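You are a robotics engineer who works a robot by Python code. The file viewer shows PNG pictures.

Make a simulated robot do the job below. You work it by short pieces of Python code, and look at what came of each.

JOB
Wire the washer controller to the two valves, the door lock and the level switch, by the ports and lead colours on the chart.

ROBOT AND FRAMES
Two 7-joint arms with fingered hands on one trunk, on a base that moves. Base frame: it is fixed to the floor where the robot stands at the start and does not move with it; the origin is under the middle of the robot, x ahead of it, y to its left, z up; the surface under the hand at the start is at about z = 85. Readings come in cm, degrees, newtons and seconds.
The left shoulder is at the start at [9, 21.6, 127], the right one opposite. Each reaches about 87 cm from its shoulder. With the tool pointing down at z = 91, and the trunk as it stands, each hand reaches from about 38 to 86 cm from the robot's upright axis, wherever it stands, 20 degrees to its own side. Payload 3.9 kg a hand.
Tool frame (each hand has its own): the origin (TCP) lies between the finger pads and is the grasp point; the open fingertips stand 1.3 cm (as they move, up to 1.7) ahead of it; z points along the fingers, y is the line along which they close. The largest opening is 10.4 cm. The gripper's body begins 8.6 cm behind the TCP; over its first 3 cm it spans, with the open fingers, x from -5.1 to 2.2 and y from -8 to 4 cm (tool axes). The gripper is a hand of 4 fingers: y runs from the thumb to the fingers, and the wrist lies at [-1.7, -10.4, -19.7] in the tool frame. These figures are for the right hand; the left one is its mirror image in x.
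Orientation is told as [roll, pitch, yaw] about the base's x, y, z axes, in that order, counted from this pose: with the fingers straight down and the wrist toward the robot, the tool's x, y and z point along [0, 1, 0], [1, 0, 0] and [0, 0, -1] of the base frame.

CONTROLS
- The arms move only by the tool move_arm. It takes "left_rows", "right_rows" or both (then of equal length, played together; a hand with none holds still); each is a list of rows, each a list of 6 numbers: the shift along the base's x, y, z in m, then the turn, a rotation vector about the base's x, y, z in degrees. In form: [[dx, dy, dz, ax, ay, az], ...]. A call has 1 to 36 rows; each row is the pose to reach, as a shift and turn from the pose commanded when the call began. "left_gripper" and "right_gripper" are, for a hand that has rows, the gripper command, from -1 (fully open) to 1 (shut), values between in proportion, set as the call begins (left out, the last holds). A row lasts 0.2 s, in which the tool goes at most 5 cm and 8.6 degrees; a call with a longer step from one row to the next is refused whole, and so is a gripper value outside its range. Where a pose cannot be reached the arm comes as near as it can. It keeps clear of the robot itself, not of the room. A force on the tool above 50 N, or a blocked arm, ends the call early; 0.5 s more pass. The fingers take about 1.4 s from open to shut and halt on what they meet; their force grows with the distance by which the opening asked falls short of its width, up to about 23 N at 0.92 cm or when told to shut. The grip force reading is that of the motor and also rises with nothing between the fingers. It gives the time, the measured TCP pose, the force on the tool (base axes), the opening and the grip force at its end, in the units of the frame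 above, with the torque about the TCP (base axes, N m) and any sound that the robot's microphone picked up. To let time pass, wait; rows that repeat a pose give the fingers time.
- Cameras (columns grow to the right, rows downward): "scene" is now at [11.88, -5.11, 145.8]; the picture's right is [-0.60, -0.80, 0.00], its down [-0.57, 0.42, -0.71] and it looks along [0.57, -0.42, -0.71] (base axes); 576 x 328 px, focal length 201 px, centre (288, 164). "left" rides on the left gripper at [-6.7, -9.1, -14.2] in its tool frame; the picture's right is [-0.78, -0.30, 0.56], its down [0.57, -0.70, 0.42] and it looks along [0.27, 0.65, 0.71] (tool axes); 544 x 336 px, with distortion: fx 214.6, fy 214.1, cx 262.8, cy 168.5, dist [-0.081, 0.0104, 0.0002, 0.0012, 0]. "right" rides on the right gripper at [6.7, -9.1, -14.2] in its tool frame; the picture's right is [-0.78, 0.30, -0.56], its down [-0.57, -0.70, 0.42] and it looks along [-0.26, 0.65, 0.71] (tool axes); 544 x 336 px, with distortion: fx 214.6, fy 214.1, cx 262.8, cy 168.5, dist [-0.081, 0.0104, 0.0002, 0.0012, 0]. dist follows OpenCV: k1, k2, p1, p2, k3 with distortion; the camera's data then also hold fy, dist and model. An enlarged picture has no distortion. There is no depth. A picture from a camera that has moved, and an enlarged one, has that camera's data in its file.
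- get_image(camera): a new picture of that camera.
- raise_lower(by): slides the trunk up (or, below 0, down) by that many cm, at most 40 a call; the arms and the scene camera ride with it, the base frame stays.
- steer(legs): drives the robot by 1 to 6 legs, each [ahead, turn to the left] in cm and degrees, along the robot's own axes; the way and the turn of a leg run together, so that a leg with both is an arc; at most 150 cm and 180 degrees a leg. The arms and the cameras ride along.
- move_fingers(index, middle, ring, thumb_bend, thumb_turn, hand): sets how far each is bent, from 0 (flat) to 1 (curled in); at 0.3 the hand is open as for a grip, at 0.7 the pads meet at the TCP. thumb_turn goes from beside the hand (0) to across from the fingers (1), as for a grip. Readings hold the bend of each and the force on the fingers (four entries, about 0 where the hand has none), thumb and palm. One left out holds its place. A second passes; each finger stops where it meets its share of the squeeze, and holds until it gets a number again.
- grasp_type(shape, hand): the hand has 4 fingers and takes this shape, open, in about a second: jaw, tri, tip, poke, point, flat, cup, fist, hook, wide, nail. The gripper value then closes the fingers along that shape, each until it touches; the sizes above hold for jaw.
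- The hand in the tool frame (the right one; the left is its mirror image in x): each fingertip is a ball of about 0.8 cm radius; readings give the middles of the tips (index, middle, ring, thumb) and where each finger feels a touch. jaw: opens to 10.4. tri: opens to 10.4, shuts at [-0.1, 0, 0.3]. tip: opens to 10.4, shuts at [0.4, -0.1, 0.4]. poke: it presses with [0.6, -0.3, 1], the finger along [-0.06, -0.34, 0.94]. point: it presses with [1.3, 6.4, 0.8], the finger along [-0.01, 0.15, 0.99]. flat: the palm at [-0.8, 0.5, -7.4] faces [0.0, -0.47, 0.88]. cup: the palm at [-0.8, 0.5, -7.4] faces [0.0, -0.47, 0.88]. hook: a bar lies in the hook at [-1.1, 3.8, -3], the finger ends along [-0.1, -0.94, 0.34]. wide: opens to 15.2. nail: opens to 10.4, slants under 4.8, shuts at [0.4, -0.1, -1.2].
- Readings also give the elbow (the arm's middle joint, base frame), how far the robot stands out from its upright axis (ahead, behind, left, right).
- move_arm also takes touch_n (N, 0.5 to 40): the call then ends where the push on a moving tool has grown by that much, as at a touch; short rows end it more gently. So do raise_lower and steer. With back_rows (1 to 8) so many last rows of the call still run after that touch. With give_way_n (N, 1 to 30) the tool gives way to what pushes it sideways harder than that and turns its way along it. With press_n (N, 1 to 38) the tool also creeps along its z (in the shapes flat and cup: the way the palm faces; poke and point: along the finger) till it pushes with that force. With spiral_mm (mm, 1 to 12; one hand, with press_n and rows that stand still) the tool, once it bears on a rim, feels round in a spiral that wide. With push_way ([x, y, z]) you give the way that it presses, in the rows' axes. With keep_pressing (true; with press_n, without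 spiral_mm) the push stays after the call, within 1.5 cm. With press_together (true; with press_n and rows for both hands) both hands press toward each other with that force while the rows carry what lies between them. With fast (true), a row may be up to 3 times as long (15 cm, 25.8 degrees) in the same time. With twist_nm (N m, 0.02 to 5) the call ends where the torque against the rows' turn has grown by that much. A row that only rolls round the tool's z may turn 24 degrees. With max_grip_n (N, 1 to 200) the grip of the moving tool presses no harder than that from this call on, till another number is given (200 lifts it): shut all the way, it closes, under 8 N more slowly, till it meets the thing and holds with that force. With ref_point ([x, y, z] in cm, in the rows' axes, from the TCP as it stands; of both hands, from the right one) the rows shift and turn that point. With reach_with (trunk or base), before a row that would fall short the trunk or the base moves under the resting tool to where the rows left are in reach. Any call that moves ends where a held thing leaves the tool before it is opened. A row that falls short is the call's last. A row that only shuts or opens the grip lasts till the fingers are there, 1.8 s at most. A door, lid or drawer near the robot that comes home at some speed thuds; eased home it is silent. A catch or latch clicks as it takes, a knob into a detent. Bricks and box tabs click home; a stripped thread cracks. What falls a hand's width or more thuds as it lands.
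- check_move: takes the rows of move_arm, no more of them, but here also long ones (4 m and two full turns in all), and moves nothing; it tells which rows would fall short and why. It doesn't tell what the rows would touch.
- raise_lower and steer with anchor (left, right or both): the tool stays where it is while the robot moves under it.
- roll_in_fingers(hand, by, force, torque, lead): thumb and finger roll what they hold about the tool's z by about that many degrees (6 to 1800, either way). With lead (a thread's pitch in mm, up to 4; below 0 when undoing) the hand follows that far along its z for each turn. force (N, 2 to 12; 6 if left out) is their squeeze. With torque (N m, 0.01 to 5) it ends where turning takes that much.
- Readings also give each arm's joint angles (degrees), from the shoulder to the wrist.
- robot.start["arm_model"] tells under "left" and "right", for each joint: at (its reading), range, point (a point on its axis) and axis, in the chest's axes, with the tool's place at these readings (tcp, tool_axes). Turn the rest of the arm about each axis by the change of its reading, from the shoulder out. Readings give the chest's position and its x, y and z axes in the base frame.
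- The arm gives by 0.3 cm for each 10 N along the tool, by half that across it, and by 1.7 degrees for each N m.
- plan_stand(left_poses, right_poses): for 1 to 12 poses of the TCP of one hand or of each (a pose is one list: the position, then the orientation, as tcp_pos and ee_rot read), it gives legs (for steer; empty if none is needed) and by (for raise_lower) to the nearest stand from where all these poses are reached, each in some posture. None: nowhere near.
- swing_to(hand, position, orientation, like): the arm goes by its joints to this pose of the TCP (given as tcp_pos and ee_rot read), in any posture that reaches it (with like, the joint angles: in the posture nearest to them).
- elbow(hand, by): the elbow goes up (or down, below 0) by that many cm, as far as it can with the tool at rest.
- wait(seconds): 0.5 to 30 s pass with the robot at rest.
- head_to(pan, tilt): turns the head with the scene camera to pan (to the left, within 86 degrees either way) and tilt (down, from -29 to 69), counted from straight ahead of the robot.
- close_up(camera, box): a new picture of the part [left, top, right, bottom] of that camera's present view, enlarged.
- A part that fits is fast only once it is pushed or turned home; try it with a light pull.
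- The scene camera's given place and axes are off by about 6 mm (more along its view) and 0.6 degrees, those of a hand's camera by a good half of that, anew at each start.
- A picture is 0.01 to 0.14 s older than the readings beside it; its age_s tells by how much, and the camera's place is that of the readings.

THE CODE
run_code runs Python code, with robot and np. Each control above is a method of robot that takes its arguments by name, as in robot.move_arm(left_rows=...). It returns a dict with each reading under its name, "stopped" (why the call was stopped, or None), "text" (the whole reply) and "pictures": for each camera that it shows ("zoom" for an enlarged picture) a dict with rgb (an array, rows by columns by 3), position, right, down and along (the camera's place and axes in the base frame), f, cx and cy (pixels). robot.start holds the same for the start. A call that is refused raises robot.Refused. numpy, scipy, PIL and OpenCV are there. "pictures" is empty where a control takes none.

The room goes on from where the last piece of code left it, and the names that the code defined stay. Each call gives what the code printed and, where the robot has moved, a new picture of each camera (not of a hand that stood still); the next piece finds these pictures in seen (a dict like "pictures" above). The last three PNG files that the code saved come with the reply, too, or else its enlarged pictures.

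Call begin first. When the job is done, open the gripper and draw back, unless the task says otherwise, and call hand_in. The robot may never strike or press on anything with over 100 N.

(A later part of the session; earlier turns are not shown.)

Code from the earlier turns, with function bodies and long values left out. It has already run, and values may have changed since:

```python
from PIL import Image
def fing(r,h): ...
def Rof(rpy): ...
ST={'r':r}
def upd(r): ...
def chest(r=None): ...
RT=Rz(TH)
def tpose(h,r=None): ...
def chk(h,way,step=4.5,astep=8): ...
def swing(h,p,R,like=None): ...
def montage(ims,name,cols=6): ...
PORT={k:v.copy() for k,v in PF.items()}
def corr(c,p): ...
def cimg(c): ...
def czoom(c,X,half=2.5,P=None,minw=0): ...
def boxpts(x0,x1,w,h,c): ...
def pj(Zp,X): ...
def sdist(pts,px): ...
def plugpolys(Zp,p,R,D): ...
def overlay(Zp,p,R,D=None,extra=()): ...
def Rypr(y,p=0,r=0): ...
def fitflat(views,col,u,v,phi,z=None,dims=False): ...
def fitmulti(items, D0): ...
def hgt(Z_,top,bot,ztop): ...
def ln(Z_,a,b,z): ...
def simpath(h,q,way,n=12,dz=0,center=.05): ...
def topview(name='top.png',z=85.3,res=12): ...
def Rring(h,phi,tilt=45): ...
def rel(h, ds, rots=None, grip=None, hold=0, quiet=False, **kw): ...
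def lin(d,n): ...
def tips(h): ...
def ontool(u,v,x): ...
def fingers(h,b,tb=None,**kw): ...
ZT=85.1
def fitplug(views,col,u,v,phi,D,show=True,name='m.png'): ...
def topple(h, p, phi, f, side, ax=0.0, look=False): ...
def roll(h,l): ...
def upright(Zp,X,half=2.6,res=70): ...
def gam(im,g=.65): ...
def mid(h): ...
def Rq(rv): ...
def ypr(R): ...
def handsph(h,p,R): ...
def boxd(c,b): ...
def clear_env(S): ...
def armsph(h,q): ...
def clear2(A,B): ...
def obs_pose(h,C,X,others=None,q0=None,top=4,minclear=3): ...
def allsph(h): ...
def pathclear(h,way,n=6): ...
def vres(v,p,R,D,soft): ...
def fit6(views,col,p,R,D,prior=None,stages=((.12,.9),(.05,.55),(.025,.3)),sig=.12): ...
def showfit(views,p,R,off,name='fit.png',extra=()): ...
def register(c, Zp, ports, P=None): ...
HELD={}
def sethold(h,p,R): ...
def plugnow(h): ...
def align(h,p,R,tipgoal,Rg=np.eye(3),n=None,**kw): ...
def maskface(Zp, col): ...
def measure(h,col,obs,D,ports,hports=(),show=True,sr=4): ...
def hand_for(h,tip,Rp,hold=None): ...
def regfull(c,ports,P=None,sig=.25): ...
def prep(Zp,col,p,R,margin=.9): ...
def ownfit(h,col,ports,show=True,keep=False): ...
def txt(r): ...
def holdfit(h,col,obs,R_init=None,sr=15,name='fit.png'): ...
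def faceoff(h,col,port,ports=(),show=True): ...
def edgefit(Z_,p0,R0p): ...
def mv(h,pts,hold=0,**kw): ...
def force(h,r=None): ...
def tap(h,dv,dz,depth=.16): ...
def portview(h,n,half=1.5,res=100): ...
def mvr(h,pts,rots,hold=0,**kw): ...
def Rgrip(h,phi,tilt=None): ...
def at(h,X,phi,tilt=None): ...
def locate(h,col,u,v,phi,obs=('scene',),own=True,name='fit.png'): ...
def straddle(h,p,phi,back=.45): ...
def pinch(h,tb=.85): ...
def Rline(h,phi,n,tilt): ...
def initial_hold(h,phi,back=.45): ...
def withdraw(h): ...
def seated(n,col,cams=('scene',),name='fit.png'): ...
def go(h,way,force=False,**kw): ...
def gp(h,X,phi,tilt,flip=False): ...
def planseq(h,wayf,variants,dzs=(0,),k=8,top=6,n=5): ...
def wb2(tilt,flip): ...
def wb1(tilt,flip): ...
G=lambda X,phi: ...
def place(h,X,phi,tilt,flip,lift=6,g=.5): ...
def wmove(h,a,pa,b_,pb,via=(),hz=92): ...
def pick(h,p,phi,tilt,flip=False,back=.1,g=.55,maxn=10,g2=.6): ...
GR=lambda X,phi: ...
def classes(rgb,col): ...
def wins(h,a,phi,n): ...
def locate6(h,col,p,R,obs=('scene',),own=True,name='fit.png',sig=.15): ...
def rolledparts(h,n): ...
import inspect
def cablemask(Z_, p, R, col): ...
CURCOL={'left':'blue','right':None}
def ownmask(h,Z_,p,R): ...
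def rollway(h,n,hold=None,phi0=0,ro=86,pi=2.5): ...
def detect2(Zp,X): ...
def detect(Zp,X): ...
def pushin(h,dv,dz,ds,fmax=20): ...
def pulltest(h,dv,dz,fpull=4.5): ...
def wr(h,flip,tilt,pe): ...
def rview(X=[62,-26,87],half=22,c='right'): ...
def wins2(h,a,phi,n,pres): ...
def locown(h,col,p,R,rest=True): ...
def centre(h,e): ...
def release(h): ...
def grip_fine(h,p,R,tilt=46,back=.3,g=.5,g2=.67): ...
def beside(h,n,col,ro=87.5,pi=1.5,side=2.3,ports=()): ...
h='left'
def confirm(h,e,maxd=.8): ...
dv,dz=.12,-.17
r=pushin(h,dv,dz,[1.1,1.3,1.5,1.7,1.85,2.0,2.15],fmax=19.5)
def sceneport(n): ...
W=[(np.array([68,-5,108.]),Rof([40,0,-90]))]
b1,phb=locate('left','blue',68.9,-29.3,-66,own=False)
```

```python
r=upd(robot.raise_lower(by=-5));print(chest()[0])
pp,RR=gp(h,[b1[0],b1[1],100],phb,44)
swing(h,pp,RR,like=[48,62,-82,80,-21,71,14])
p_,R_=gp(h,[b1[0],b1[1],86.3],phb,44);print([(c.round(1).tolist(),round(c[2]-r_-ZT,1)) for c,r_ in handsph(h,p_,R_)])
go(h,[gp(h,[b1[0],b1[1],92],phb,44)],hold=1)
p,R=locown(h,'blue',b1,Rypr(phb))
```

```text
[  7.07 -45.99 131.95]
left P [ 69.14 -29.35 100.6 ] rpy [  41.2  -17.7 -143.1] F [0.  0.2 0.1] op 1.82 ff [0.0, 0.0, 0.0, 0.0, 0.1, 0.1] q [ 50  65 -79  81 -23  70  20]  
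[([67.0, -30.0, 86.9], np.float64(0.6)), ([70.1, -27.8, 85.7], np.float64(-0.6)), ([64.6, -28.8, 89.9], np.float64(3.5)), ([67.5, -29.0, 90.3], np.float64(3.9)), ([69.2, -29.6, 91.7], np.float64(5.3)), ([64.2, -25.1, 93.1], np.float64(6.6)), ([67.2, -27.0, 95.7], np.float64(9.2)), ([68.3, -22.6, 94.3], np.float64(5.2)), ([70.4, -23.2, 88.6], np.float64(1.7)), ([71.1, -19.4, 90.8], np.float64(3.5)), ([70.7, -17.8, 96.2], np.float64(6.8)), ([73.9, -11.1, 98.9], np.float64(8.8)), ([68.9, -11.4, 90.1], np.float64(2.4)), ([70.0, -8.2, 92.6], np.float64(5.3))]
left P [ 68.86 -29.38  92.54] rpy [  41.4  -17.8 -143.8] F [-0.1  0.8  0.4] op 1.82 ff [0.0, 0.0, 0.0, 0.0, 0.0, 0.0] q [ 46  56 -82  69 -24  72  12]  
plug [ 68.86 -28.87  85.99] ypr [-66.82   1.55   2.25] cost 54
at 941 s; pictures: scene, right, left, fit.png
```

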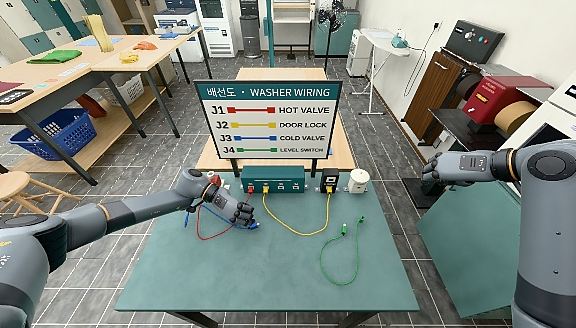

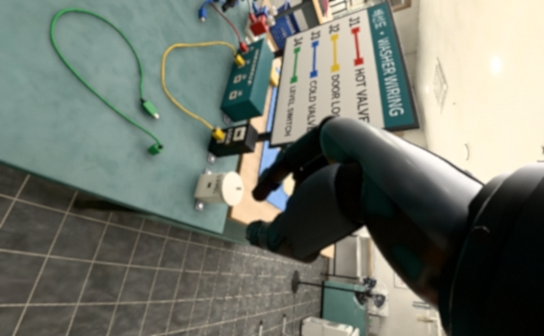

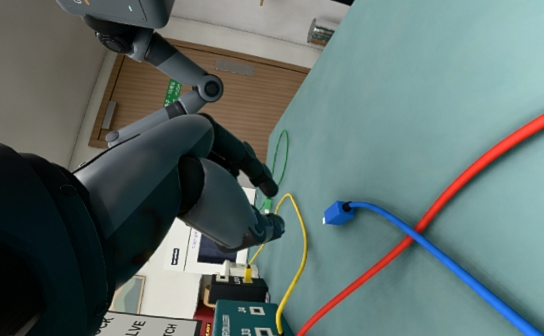

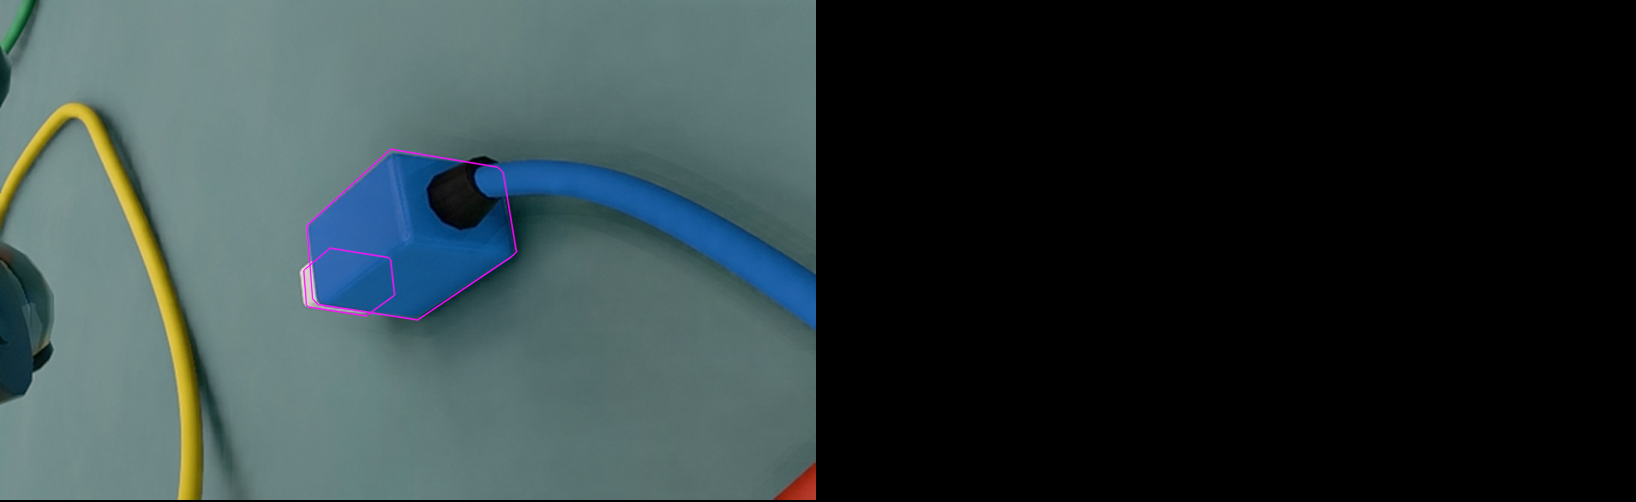

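```python
src=inspect.getsource(grip_fine).replace("up=max(0,X[2]-86.1)","up=max(.06,X[2]-86.1)");exec(src)
r=grip_fine(h,np.array([68.9,-29.25,85.9]),Rypr(-66.8),tilt=44.5,back=.55)
CURCOL['left']='blue'
if min(r['left_finger forces'][0],r['left_finger forces'][4])>18:
    r=rel(h,lin([0,-.5,5],4),hold=1)
    p,R,off=holdfit(h,'blue',['scene'],sr=8)
```

```text
err [ 0.18 -0.1  -0.04]
narrowed 1.4 [0.6, 0.0, 0.0, 0.1, 0.5, 0.0] [86.74 86.58]
left P [ 68.9  -28.71  87.12] rpy [  41.7  -18.1 -143.4] F [0.7 0.2 1.1] op 1.58 ff [0.8, 0.0, 0.0, 0.1, 0.6, 0.0] q [ 43  48 -83  57 -23  75   6] STOP stopped in row 6 (left hand): the force on the tool changed by as much as was asked; the commanded pose now lies on the row's line, as far along as the tool got
tips z [86.84 86.61] up 0.06 mid [ 68.75 -28.73  86.72] want [ 68.68 -28.74  85.9 ]
left P [ 68.91 -28.7   87.15] rpy [  41.7  -18.1 -143.4] F [-0.2 -0.4  2.3] op 1.19 ff [3.3, 0.0, 0.0, 0.1, 2.5, 0.0] q [ 43  48 -83  57 -23  75   6]  
  bend [0.68, 0.95, 0.97, 0.66, 1.0] tips [[-0.92, 1.06, 0.3], [1.1, -0.43, -4.98], [3.02, -0.71, -5.65], [0.09, -1.12, 0.19]] ff [3.3, 0.0, 0.0, 0.1, 2.5, 0.0]
pinch in plug [-0.62  0.07  0.8 ]
at 950 s; pictures: scene, left
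```

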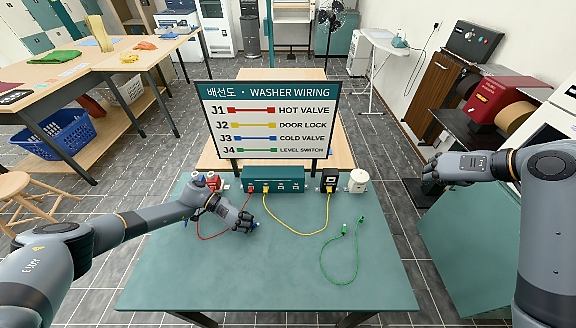

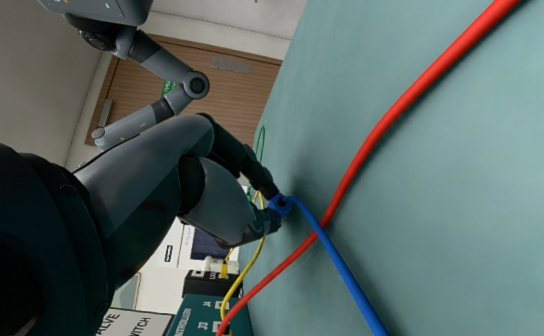

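```python
r=rel(h,[[0,0,0]]*5,grip=.55,quiet=True);print(r['left_opening'],tips(h)[[0,3],2],r['left_finger forces'])
p,R,e=ownfit(h,'blue',[])
r=rel(h,lin([0,0,-.8],12),touch_n=1.8);print(tips(h)[[0,3],2],r['left_finger forces'])
```

```text
2.38 [86.82 86.17] [0.1, 0.0, 0.1, 0.0, 0.0, 0.0]
  moved in hand [ 0.06  0.02 -0.07] [-0.   -0.4  -0.09] edge 2.87
  tip-port [ 69.9  -31.33  85.74] ypr [-68.42  -0.14   0.84]
left P [ 69.02 -28.71  86.85] rpy [  41.7  -18.1 -143.4] F [ 0.4 -0.4  0.7] op 2.38 ff [0.0, 0.1, 0.0, 0.0, 0.9, 0.1] q [ 43  48 -83  56 -23  75   6] STOP stopped in row 6 (left hand): the force on the tool changed by as much as was asked; the commanded pose now lies on the row's line, as far along as the tool got
[86.62 86.04] [0.0, 0.1, 0.0, 0.0, 0.9, 0.1]
at 954 s; pictures: scene, left, fit.png
```

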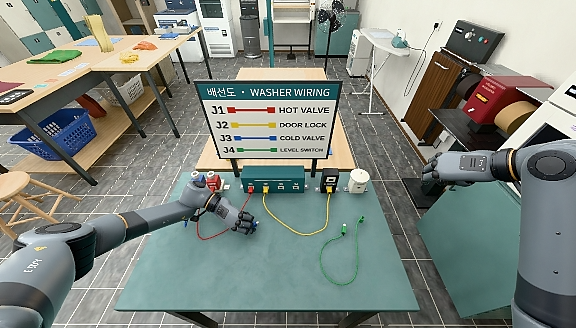

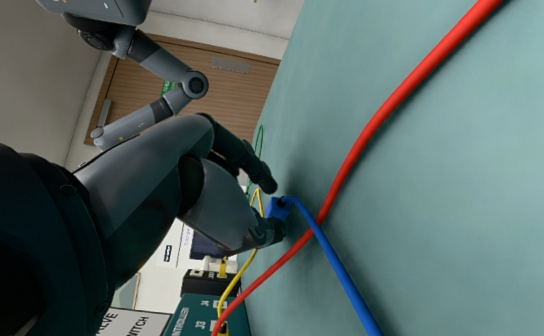

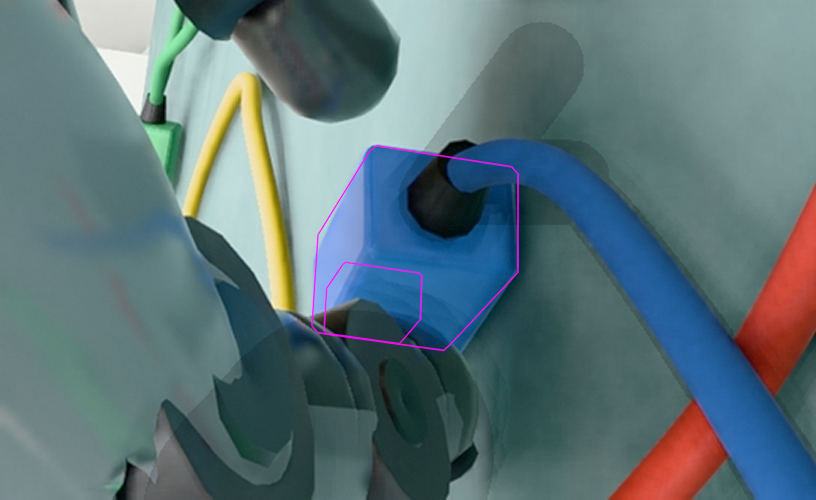

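```python
ax=Rypr(-67)[:,0]
r=rel(h,lin([0,0,.04],3),lin(ax*3,3),ref_point=tips(h)[3]-tpose(h)[0],hold=1,quiet=True);print(tips(h)[[0,3],2],r['left_finger forces'])
r=rel(h,[[0,0,0]]*8,grip=1,max_grip_n=200);fing(r,h);print(mid(h))
if min(r['left_finger forces'][0],r['left_finger forces'][4])>18:
    sethold(h,np.array([68.9,-29.25,85.92]),Rypr(-68,0,4))
    r=rel(h,lin([0,-.5,5],4),hold=1)
    p,R,off=holdfit(h,'blue',['scene'],sr=8)
```

```text
[86.47 86.13] [0.0, 0.0, 0.1, 0.0, 1.5, 0.0]
left P [ 68.95 -28.76  86.82] rpy [  42.2  -14.8 -143.4] F [ 0.  -0.3  0.2] op 0.66 ff [23.7, 0.1, 0.0, 0.2, 23.9, 0.1] q [ 43  50 -82  60 -25  71   5]  
  bend [0.69, 1.0, 1.0, 0.68, 1.0] tips [[-0.78, 1.01, 0.37], [1.1, -0.31, -5.52], [2.96, -0.54, -6.39], [0.43, -1.05, 0.25]] ff [23.7, 0.1, 0.0, 0.2, 23.9, 0.1]
[ 68.94 -28.87  86.48]
left P [ 68.94 -29.33  91.91] rpy [  42.2  -15.1 -143.8] F [ 0.5  0.2 -0.7] op 0.63 ff [24.6, 0.1, 0.0, 0.1, 24.5, 0.0] q [ 45  56 -80  70 -26  69  11]  
plug [ 69.1  -29.69  91.16] ypr [-70.81   1.7    6.94] cost 157 off [[-0.06, 0.04, -0.08], [0.09, -0.03, 0.08]] pinch in plug frame [-0.32 -1.17  0.45] [-0.44  1.19  0.32]
at 959 s; pictures: scene, left, fit.png
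```

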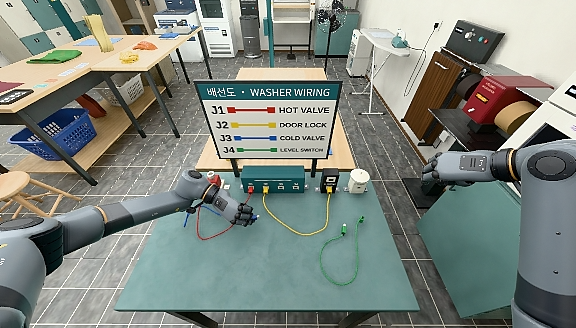

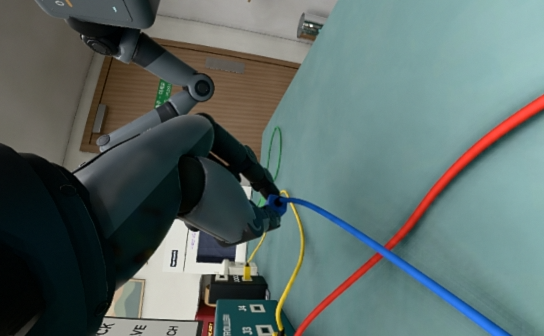

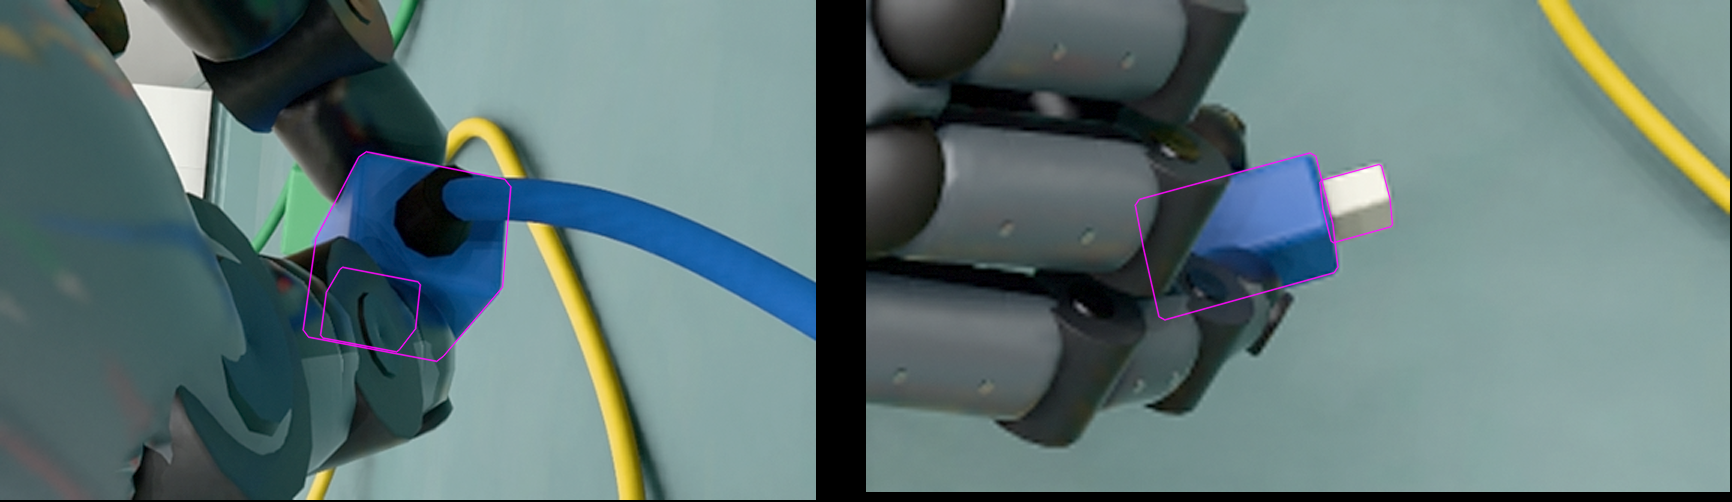

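```python
print(HELD[h]);rolledparts(h,'J3')
W=[hand_for(h,[73,-39,94],Rypr(-45,0,10))]+rollway(h,'J3',phi0=-70,ro=88,pi=1.2)
o=pathclear(h,W);print(o[:,1].round());chk(h,W)
go(h,W[:1],step=1.5,astep=4,hold=1,touch_n=3)
rview([74,-16,87],16,'scene')
```

```text
(array([-0.32, -0.11,  0.83]), array([[ 0.64,  0.46,  0.62],
       [ 0.27, -0.88,  0.38],
       [ 0.72, -0.07, -0.69]]))
  idxPIP [-3.89 -3.58 -2.9 ]  idxMCP [-7.53 -7.14 -2.62]  ringPIP [-1.58 -5.61  0.72]  ringMCP [-4.71 -9.61 -0.28]  cam [-18.66  -3.04   6.08]
err 0.0 margin 29 hand-env 0.5 arm-env 8.9 other 19.6 q_end [  61.   10. -100.   69.   16.  -81.  -20.]
[52. 58. 61. 57. 53. 50. 47. 45. 43. 41. 40. 38. 36. 34. 34. 35. 38. 40.
 40. 38. 36. 33. 31. 29. 30. 31. 32. 32. 33. 33.]
every row is in reach
left fingertips at the last pose, as now bent (base frame): [[65.2, -61.7, 89.1], [60.5, -65.3, 91.8], [60.8, -67.0, 92.9], [65.2, -61.5, 91.4]]
left P [ 71.07 -37.16  94.88] rpy [  44.8  -12.5 -118.7] F [-0.3  0.7 -0.6] op 0.62 ff [22.4, 0.1, 0.1, 0.0, 22.5, 0.0] q [ 38  60 -74  94 -25  30  23]
at 963 s; pictures: scene, left, v.png
```

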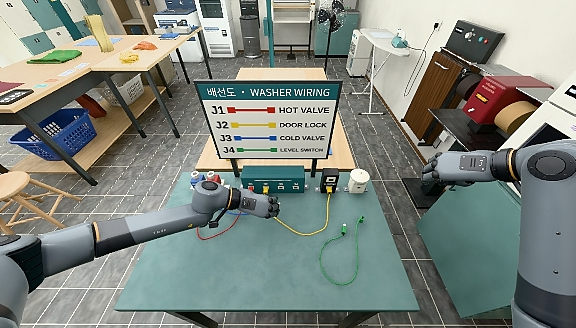

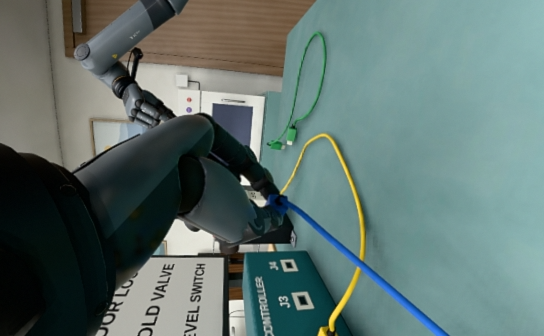

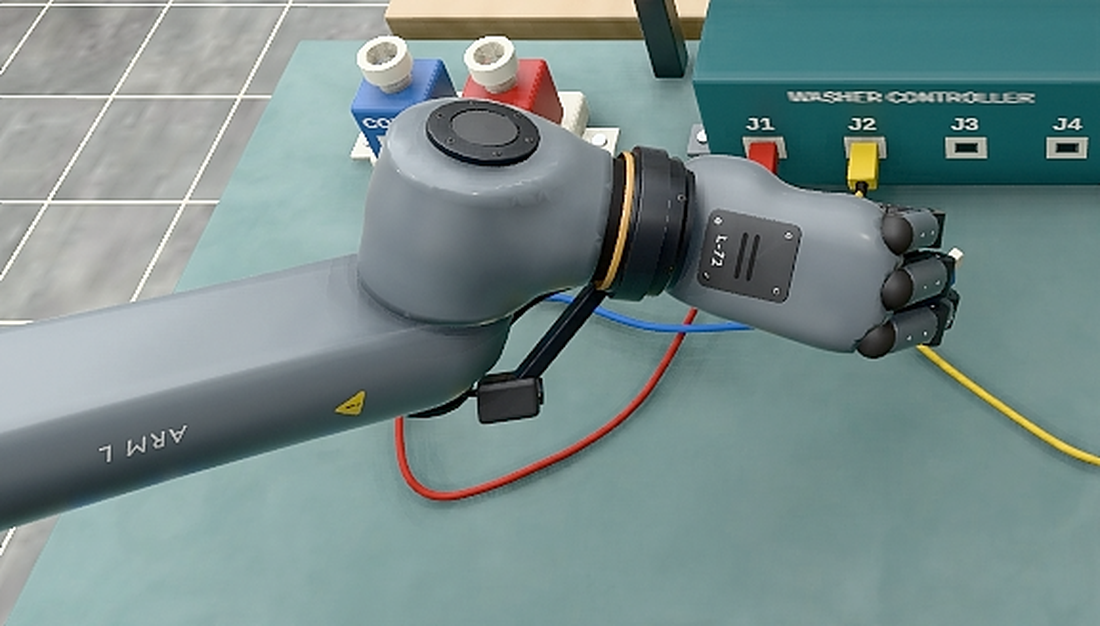

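```python
W=rollway(h,'J3',phi0=-70,ro=88,pi=1.2)
go(h,W[:3],step=2.5,astep=6,hold=1,touch_n=3)
p,R,e=ownfit(h,'blue',[]);rview([74,-20,87],18,'scene')
```

```text
left P [ 77.1  -41.44  92.78] rpy [ 76.4  60.8 -58.4] F [-0.   0.5  0.5] op 0.65 ff [22.2, 0.0, 0.0, 0.0, 22.0, 0.0] q [  82   10 -120   84   38  -79   -1]  
  moved in hand [-0.05  0.08 -0.1 ] [-0.3  -0.05  0.12] edge 3.31
  tip-port [ 79.59 -40.56  92.49] ypr [-0.12  1.09 87.34]
at 968 s; pictures: scene, left, fit.png, v.png
```

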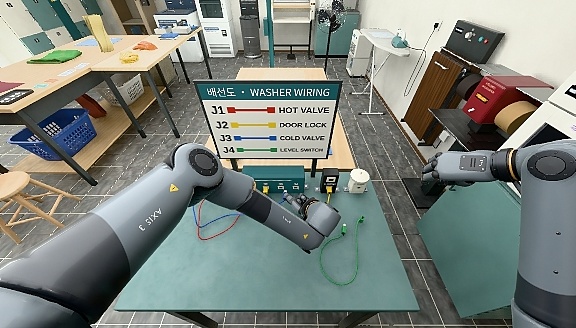

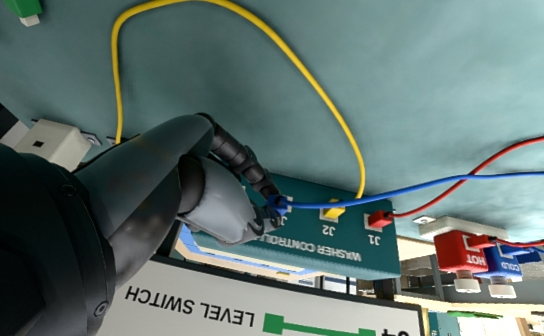

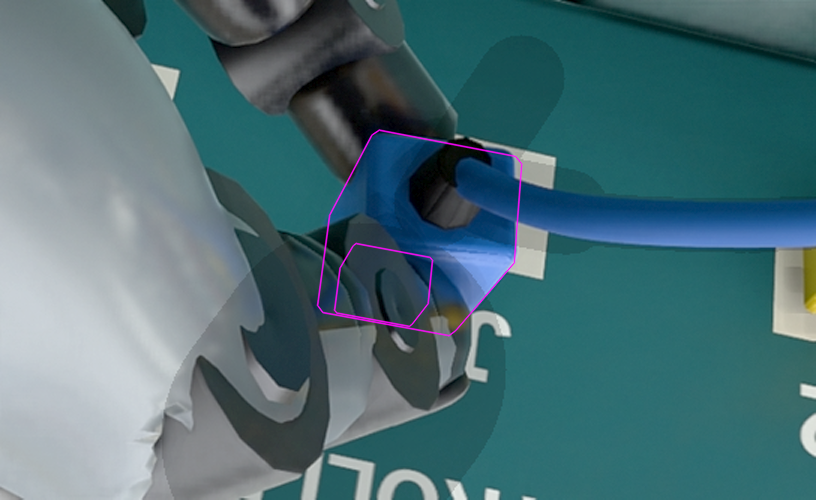

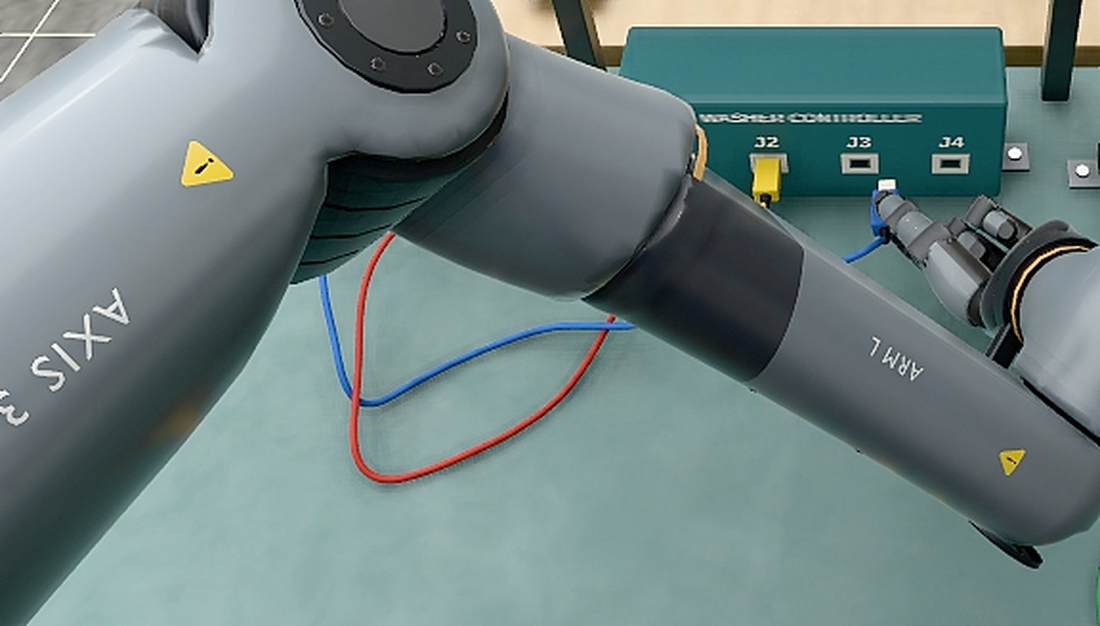

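```python
CURCOL['left']=None
print(RT.T@np.array(ST['r']['left_elbow']))
p,R,e=beside(h,'J3','blue',ro=89,pi=1,side=2.3)
d=np.array([-.55,-2.2,0])-e
r=rel(h,lin(d,3),hold=1,quiet=True)
r=rel(h,lin([1.2,0,0],22),touch_n=2.2)
confirm(h,np.zeros(3))
e=faceoff(h,'blue','J3');sceneport('J3')
```

```text
[ 56.6  -24.59 127.1 ]
left P [ 80.58 -42.23  89.47] rpy [ 78.   62.1 -56.7] F [ 0.1  0.2 -0.3] op 0.65 ff [22.2, 0.0, 0.1, 0.1, 21.9, 0.0] q [  76    3 -120   66   37  -73   -8]  
  reg left [0.04 0.01 0.12] [('J3', [0.04, 0.02, 0.14])]
  moved in hand [-0.05  0.13 -0.06] [-1.15 -0.2   0.46] edge 2.56
  tip-port [-0.94 -2.55  0.21] ypr [ 0.53  1.   87.99]
left P [ 81.46 -41.74  89.34] rpy [ 78.   62.1 -56.6] F [-1.2 -0.4 -0.2] op 0.64 ff [22.1, 0.0, 0.0, 0.0, 22.1, 0.0] q [  75    3 -120   64   37  -72   -9] STOP stopped in row 13 (left hand): the force on the tool changed by as much as was asked; the commanded pose now lies on the row's line, as far along as the tool got
  0.1 [-4.24 -0.16 -0.05]
zero at -0.11
   detect2 [ 0.    0.   -0.11] 0.88 full [ 0.    0.07 -0.12] 0.84
  reg left [0.03 0.01 0.08] [('J3', [0.03, 0.01, 0.1])]
  moved in hand [-0.   -0.01 -0.01] [-2.66 -0.5   1.08] edge 2.52
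  tip-port [-0.05 -2.08 -0.03] ypr [ 1.23  0.72 86.47]
  on the face [ 0.   -2.07 -0.05]
at 977 s; pictures: scene, left, fit.png, v.png
```

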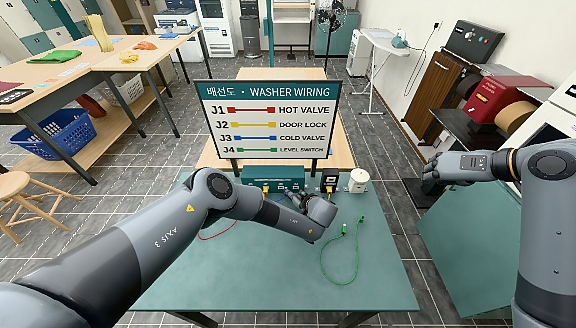

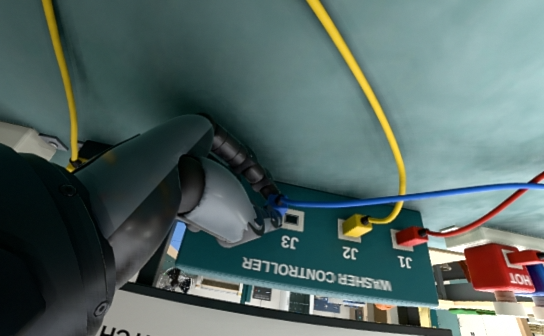

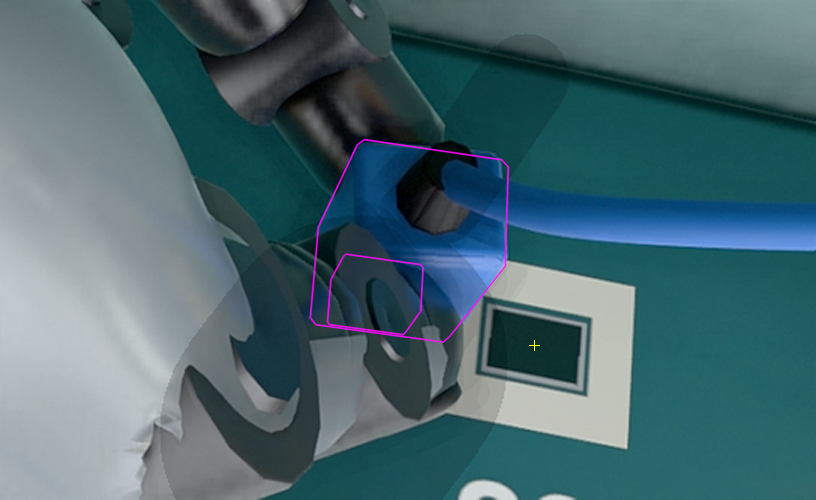

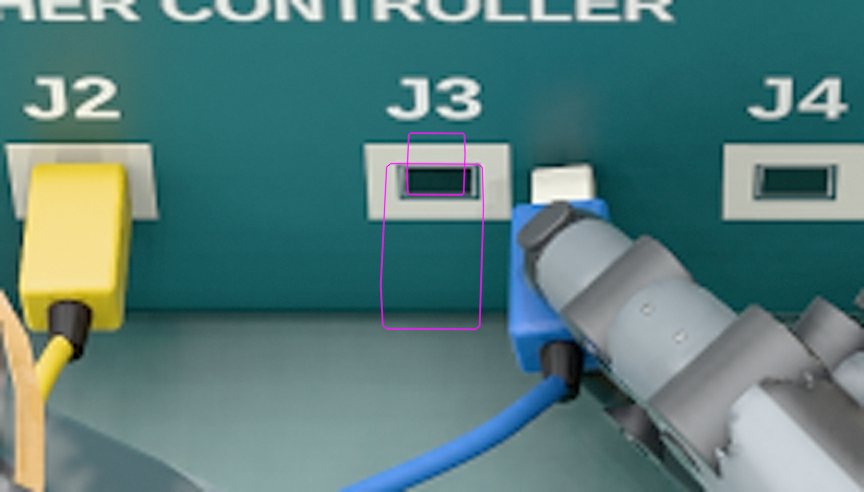

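```python
centre(h,np.array([0,-2.08,0.0]));print(tap(h,0,0,.25));sceneport('J3')
r=pushin(h,0,0,[.4,.55,.7],fmax=9.5)
```

```text
free [-0.1   0.06 -0.31]
[-3.31  0.27 -1.19]
d 0.40 [-4.4  0.3 -0.3] op 0.63 ff [22.5, 0.1, 0.0, 0.0, 22.6, 0.0] None
d 0.55 [-7.7  0.8  0.1] op 0.6 ff [23.3, 0.0, 0.0, 0.0, 22.8, 0.0] None
d 0.70 [-9.3  0.9 -1.1] op 0.6 ff [23.6, 0.0, 0.0, 0.0, 23.2, 0.1] None
at 984 s; pictures: scene, left, v.png
```

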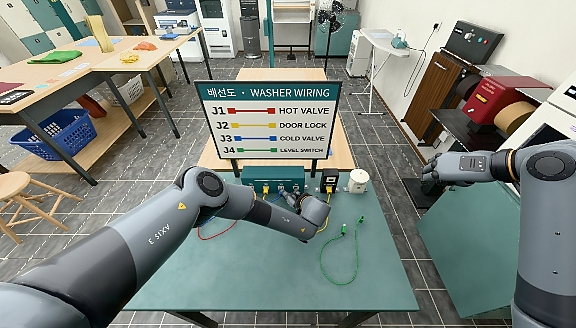

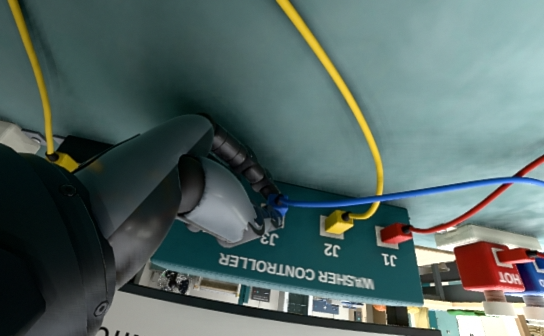

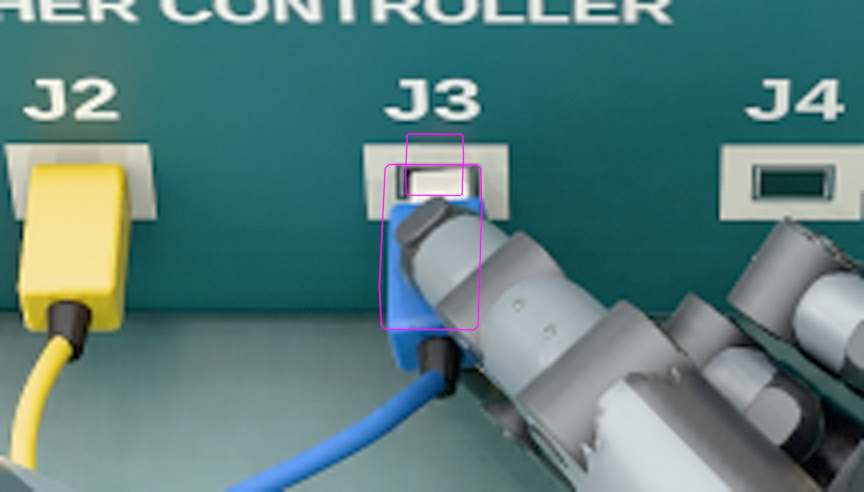

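```python
dv,dz=.03,-.04
r=pushin(h,dv,dz,[.9,1.1,1.3,1.5,1.7,1.85,2.0,2.15],fmax=19.5)
if r.get('heard'): ok=pulltest(h,dv,dz)
sceneport('J3')
```

```text
d 0.90 [-11.    0.1  -0.7] op 0.6 ff [23.9, 0.0, 0.0, 0.0, 24.4, 0.0] None
d 1.10 [-14.5   0.4  -0.4] op 0.6 ff [24.4, 0.0, 0.0, 0.0, 25.3, 0.1] None
d 1.30 [-16.6   0.3  -0.3] op 0.61 ff [24.6, 0.1, 0.1, 0.1, 26.0, 0.1] None
d 1.50 [-17.3   1.4  -0.6] op 0.61 ff [23.9, 0.1, 0.0, 0.1, 24.2, 0.1] None
d 1.70 [-17.2   1.1   1.3] op 0.62 ff [24.2, 0.1, 0.1, 0.1, 25.5, 0.1] None
d 1.85 [-19.8   0.4   0.6] op 0.61 ff [25.3, 0.0, 0.0, 0.0, 25.9, 0.0] None
at 988 s; pictures: scene, left, v.png
```

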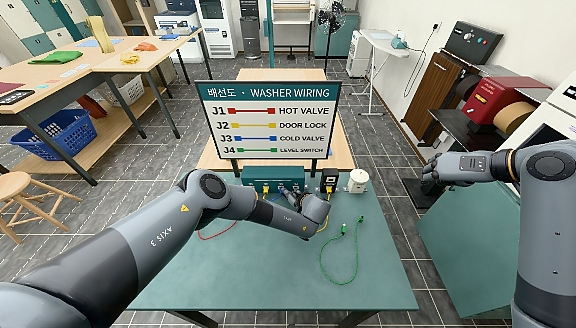

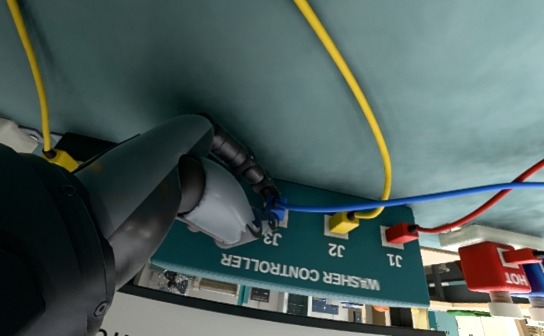

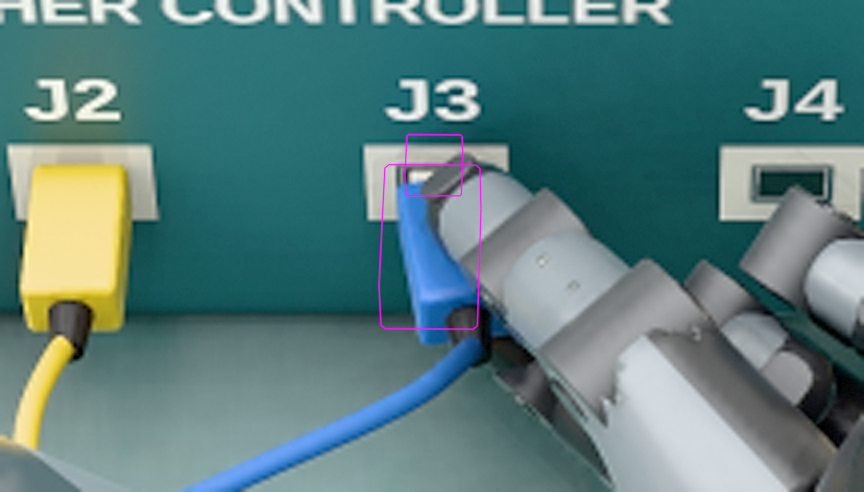

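```python
print(tpose(h)[0],tips(h)[[0,3]]-PORT['J3'])
r=pushin(h,dv,dz,[1.55,1.25,1.0],fmax=30)
print(tpose(h)[0],tips(h)[[0,3]]-PORT['J3']);sceneport('J3')
p,R,e=ownfit(h,'blue',[])
```

```text
[ 82.19 -40.04  89.2 ] [[-1.84 -1.06 -1.03]
 [-1.79 -0.97  1.2 ]]
d 1.55 [-15.8  -0.    0.4] op 0.62 ff [24.9, 0.0, 0.1, 0.0, 24.3, 0.0] None
d 1.25 [-11.3  -0.4   0.3] op 0.62 ff [24.0, 0.0, 0.0, 0.0, 23.4, 0.0] None
d 1.00 [-7.7  0.1 -0.3] op 0.62 ff [23.3, 0.1, 0.0, 0.1, 22.3, 0.0] None
[ 82.16 -39.86  89.13] [[-1.94 -0.8  -1.21]
 [-1.75 -0.75  1.08]]
  moved in hand [ 0.01 -0.07 -0.01] [-1.11 -0.2   0.45] edge 2.28
  tip-port [ 84.7  -39.1   88.94] ypr [ 0.65  1.15 87.82]
at 990 s; pictures: scene, v.png, fit.png
```

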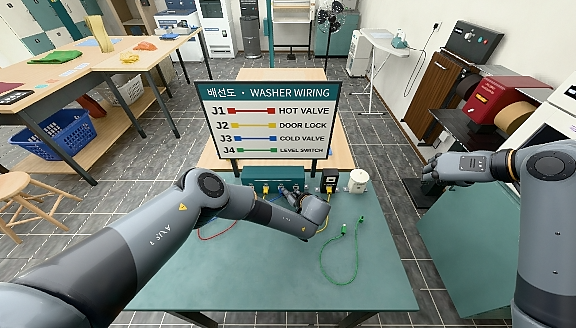

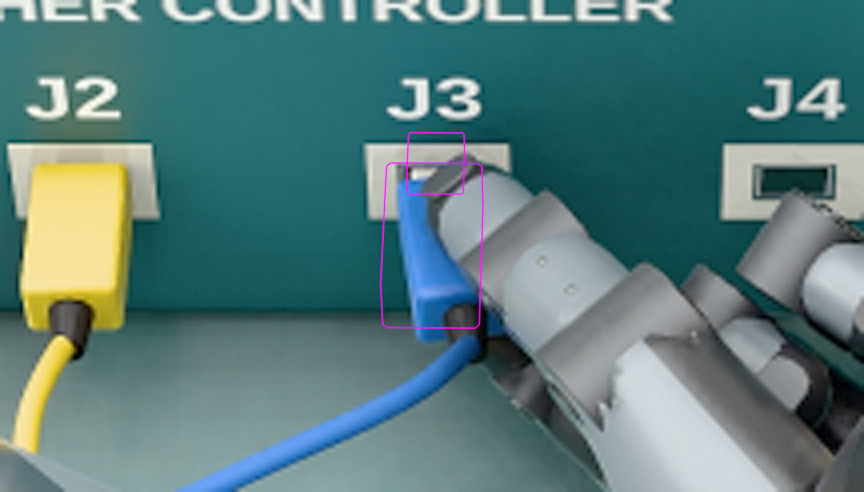

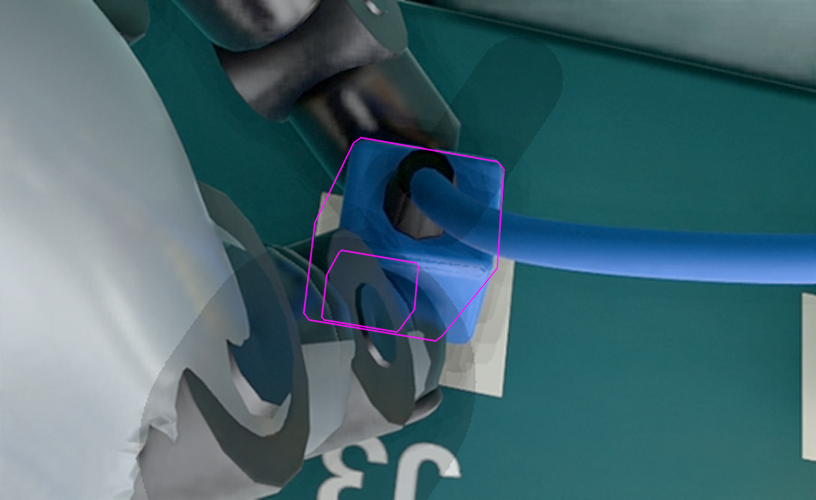

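```python
for dv in (.18,.33,.48):
    r=mv(h,[[1.0,dv,dz]],hold=2);print(dv,force(h),tpose(h)[0])
sceneport('J3')
```

```text
0.18 [-6.3  -0.62 -0.87] [ 82.02 -39.85  89.2 ]
0.33 [-7.1  -2.31  0.65] [ 82.06 -39.64  89.13]
0.48 [-5.71 -3.08  1.03] [ 81.95 -39.61  89.21]
at 992 s; pictures: scene, left, v.png
```

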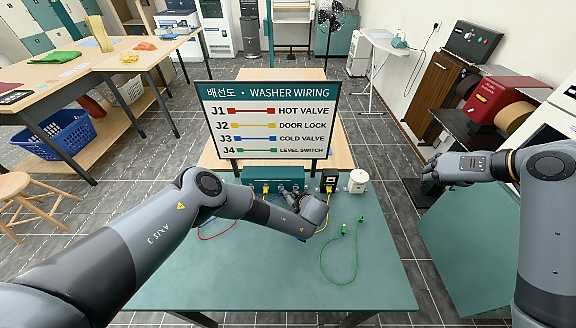

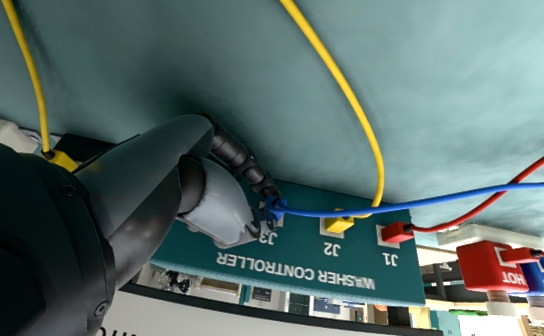

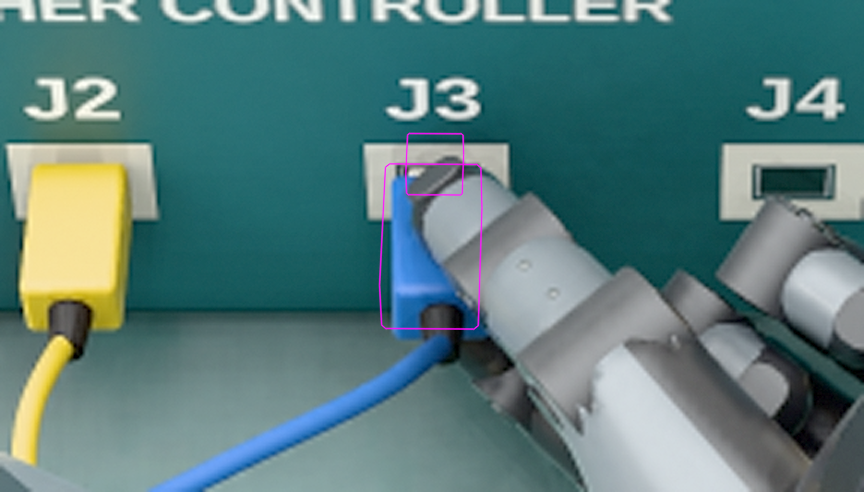

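```python
dv=.52
r=pushin(h,dv,dz,[1.2,1.4,1.6,1.75,1.9,2.05],fmax=19.5)
sceneport('J3')
```

```text
d 1.20 [-9.5 -3.   1.2] op 0.61 ff [22.7, 0.1, 0.0, 0.1, 24.0, 0.0] None
d 1.40 [-11.3  -2.8   1.6] op 0.57 ff [23.0, 0.0, 0.1, 0.1, 24.6, 0.0] None
d 1.60 [-10.6  -3.    1. ] op 0.57 ff [25.0, 0.0, 0.1, 0.0, 25.4, 0.0] snap
at 995 s; pictures: scene, left, v.png
```

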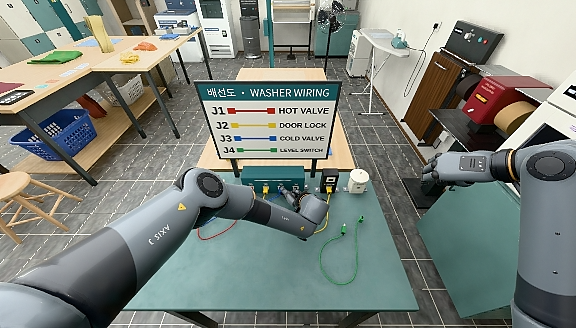

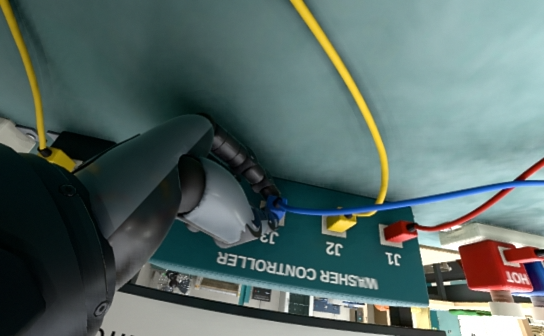

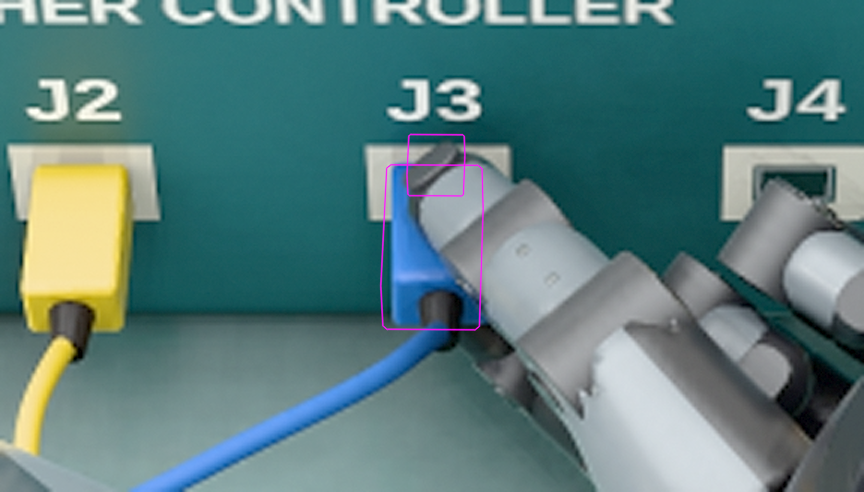

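```python
dv=.35
ok=pulltest(h,dv,dz)
if ok:
    release(h);seated('J3','blue',('left','scene'),name='v.png')
```

```text
d 1.35 [-5.9 -2.1  0.6] None
d 1.10 [-2.5 -1.8 -0.7] None
d 0.98 [-0.4 -2.3  0.1] None
d 0.86 [ 0.8 -1.8 -1.6] None
d 0.74 [ 2.8 -2.5 -1. ] None
d 0.62 [ 4.6 -2.  -1.5] None
HOLDS; rest at 0.94 [-0.75 -1.43  0.15]
left P [ 81.2  -42.47  89.18] rpy [ 78.   62.1 -56.6] F [ 0.6  0.9 -0.9] op 1.8 ff [0.0, 0.0, 0.0, 0.0, 0.0, 0.0] q [  73    2 -118   62   35  -73  -11]  
left P [ 77.07 -43.12  95.25] rpy [ 77.8  62.  -57. ] F [-0.3  0.2  0.3] op 1.8 ff [0.1, 0.0, 0.0, 0.0, 0.0, 0.1] q [  80   10 -113   83   36  -84   -8]
at 1005 s; pictures: scene, left, v.png
```

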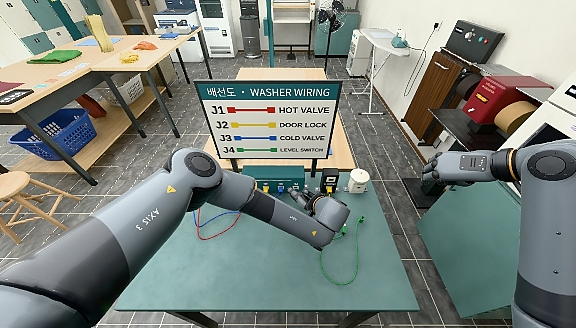

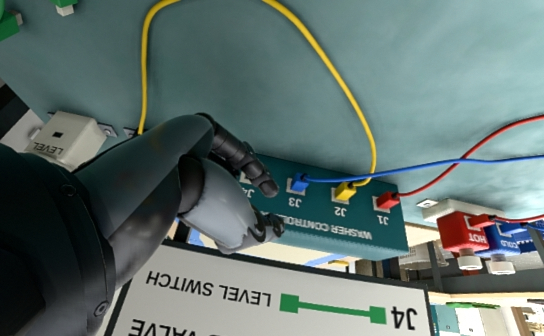

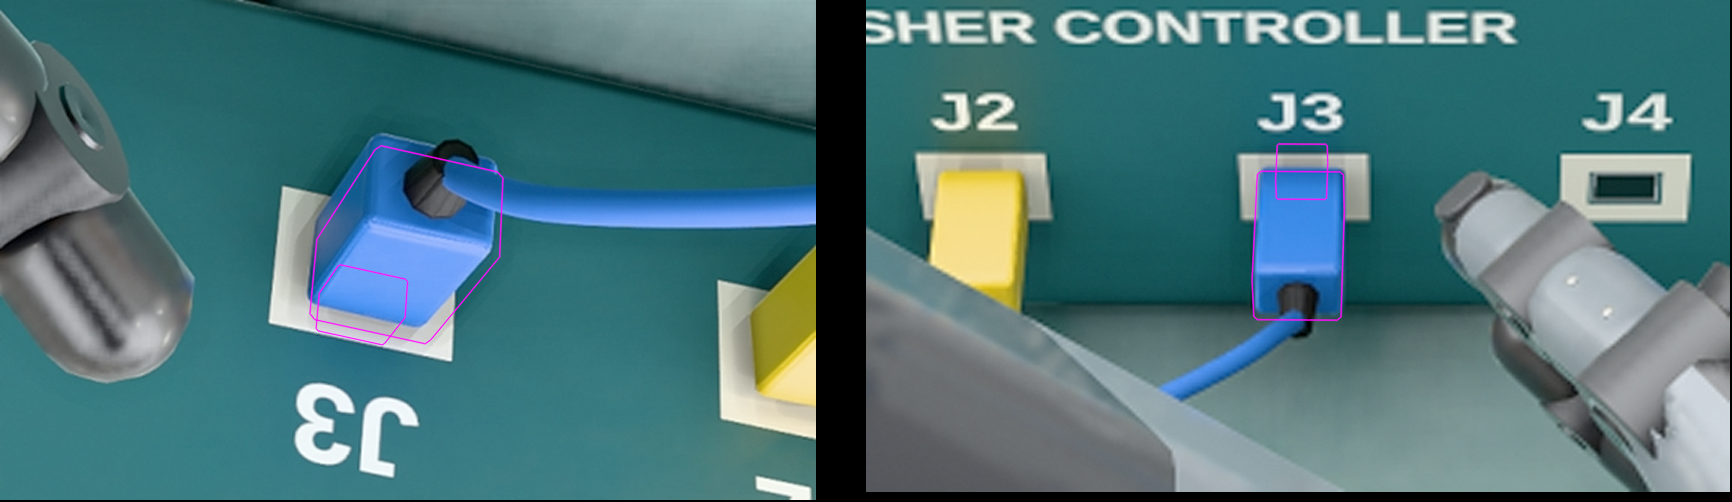

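```python
rel(h,lin([-6,0,7],4),quiet=True)
W=[(np.array([66,-22,108.]),Rof([42,-15,-80]))];pathclear(h,W);go(h,W,step=3.5,astep=7,hold=1)
topview()
p1,R1,off=locate6('right','green',np.array([67.5,-61.8,86.0]),Rypr(-10,0,-30),name='g1.png')
ims=[gam(czoom(c,[70.5,-68.8,86.5],3.5,minw=44)['rgb'],.75) for c in ('scene','right')];montage(ims,'v.png',2)
```

```text
err 0.0 margin 1 hand-env 14.0 arm-env 27.1 other 23.2 q_end [-21.  78.  -6. 126. -67.  16.  83.]
left P [ 66.21 -21.72 107.7 ] rpy [ 41.9 -14.8 -79.7] F [-0.4 -0.   0.3] op 1.8 ff [0.1, 0.1, 0.0, 0.1, 0.0, 0.1] q [-22  89 -15 133 -16   1  34]  
plug [ 67.6  -61.61  86.06] ypr [-19.59  -2.09 -54.76] cost 159 off [[-0.01, 0.0, -0.01], [0.04, -0.01, 0.03]] lowest 85.09
at 1010 s; pictures: scene, left, top.png, g1.png, v.png
```

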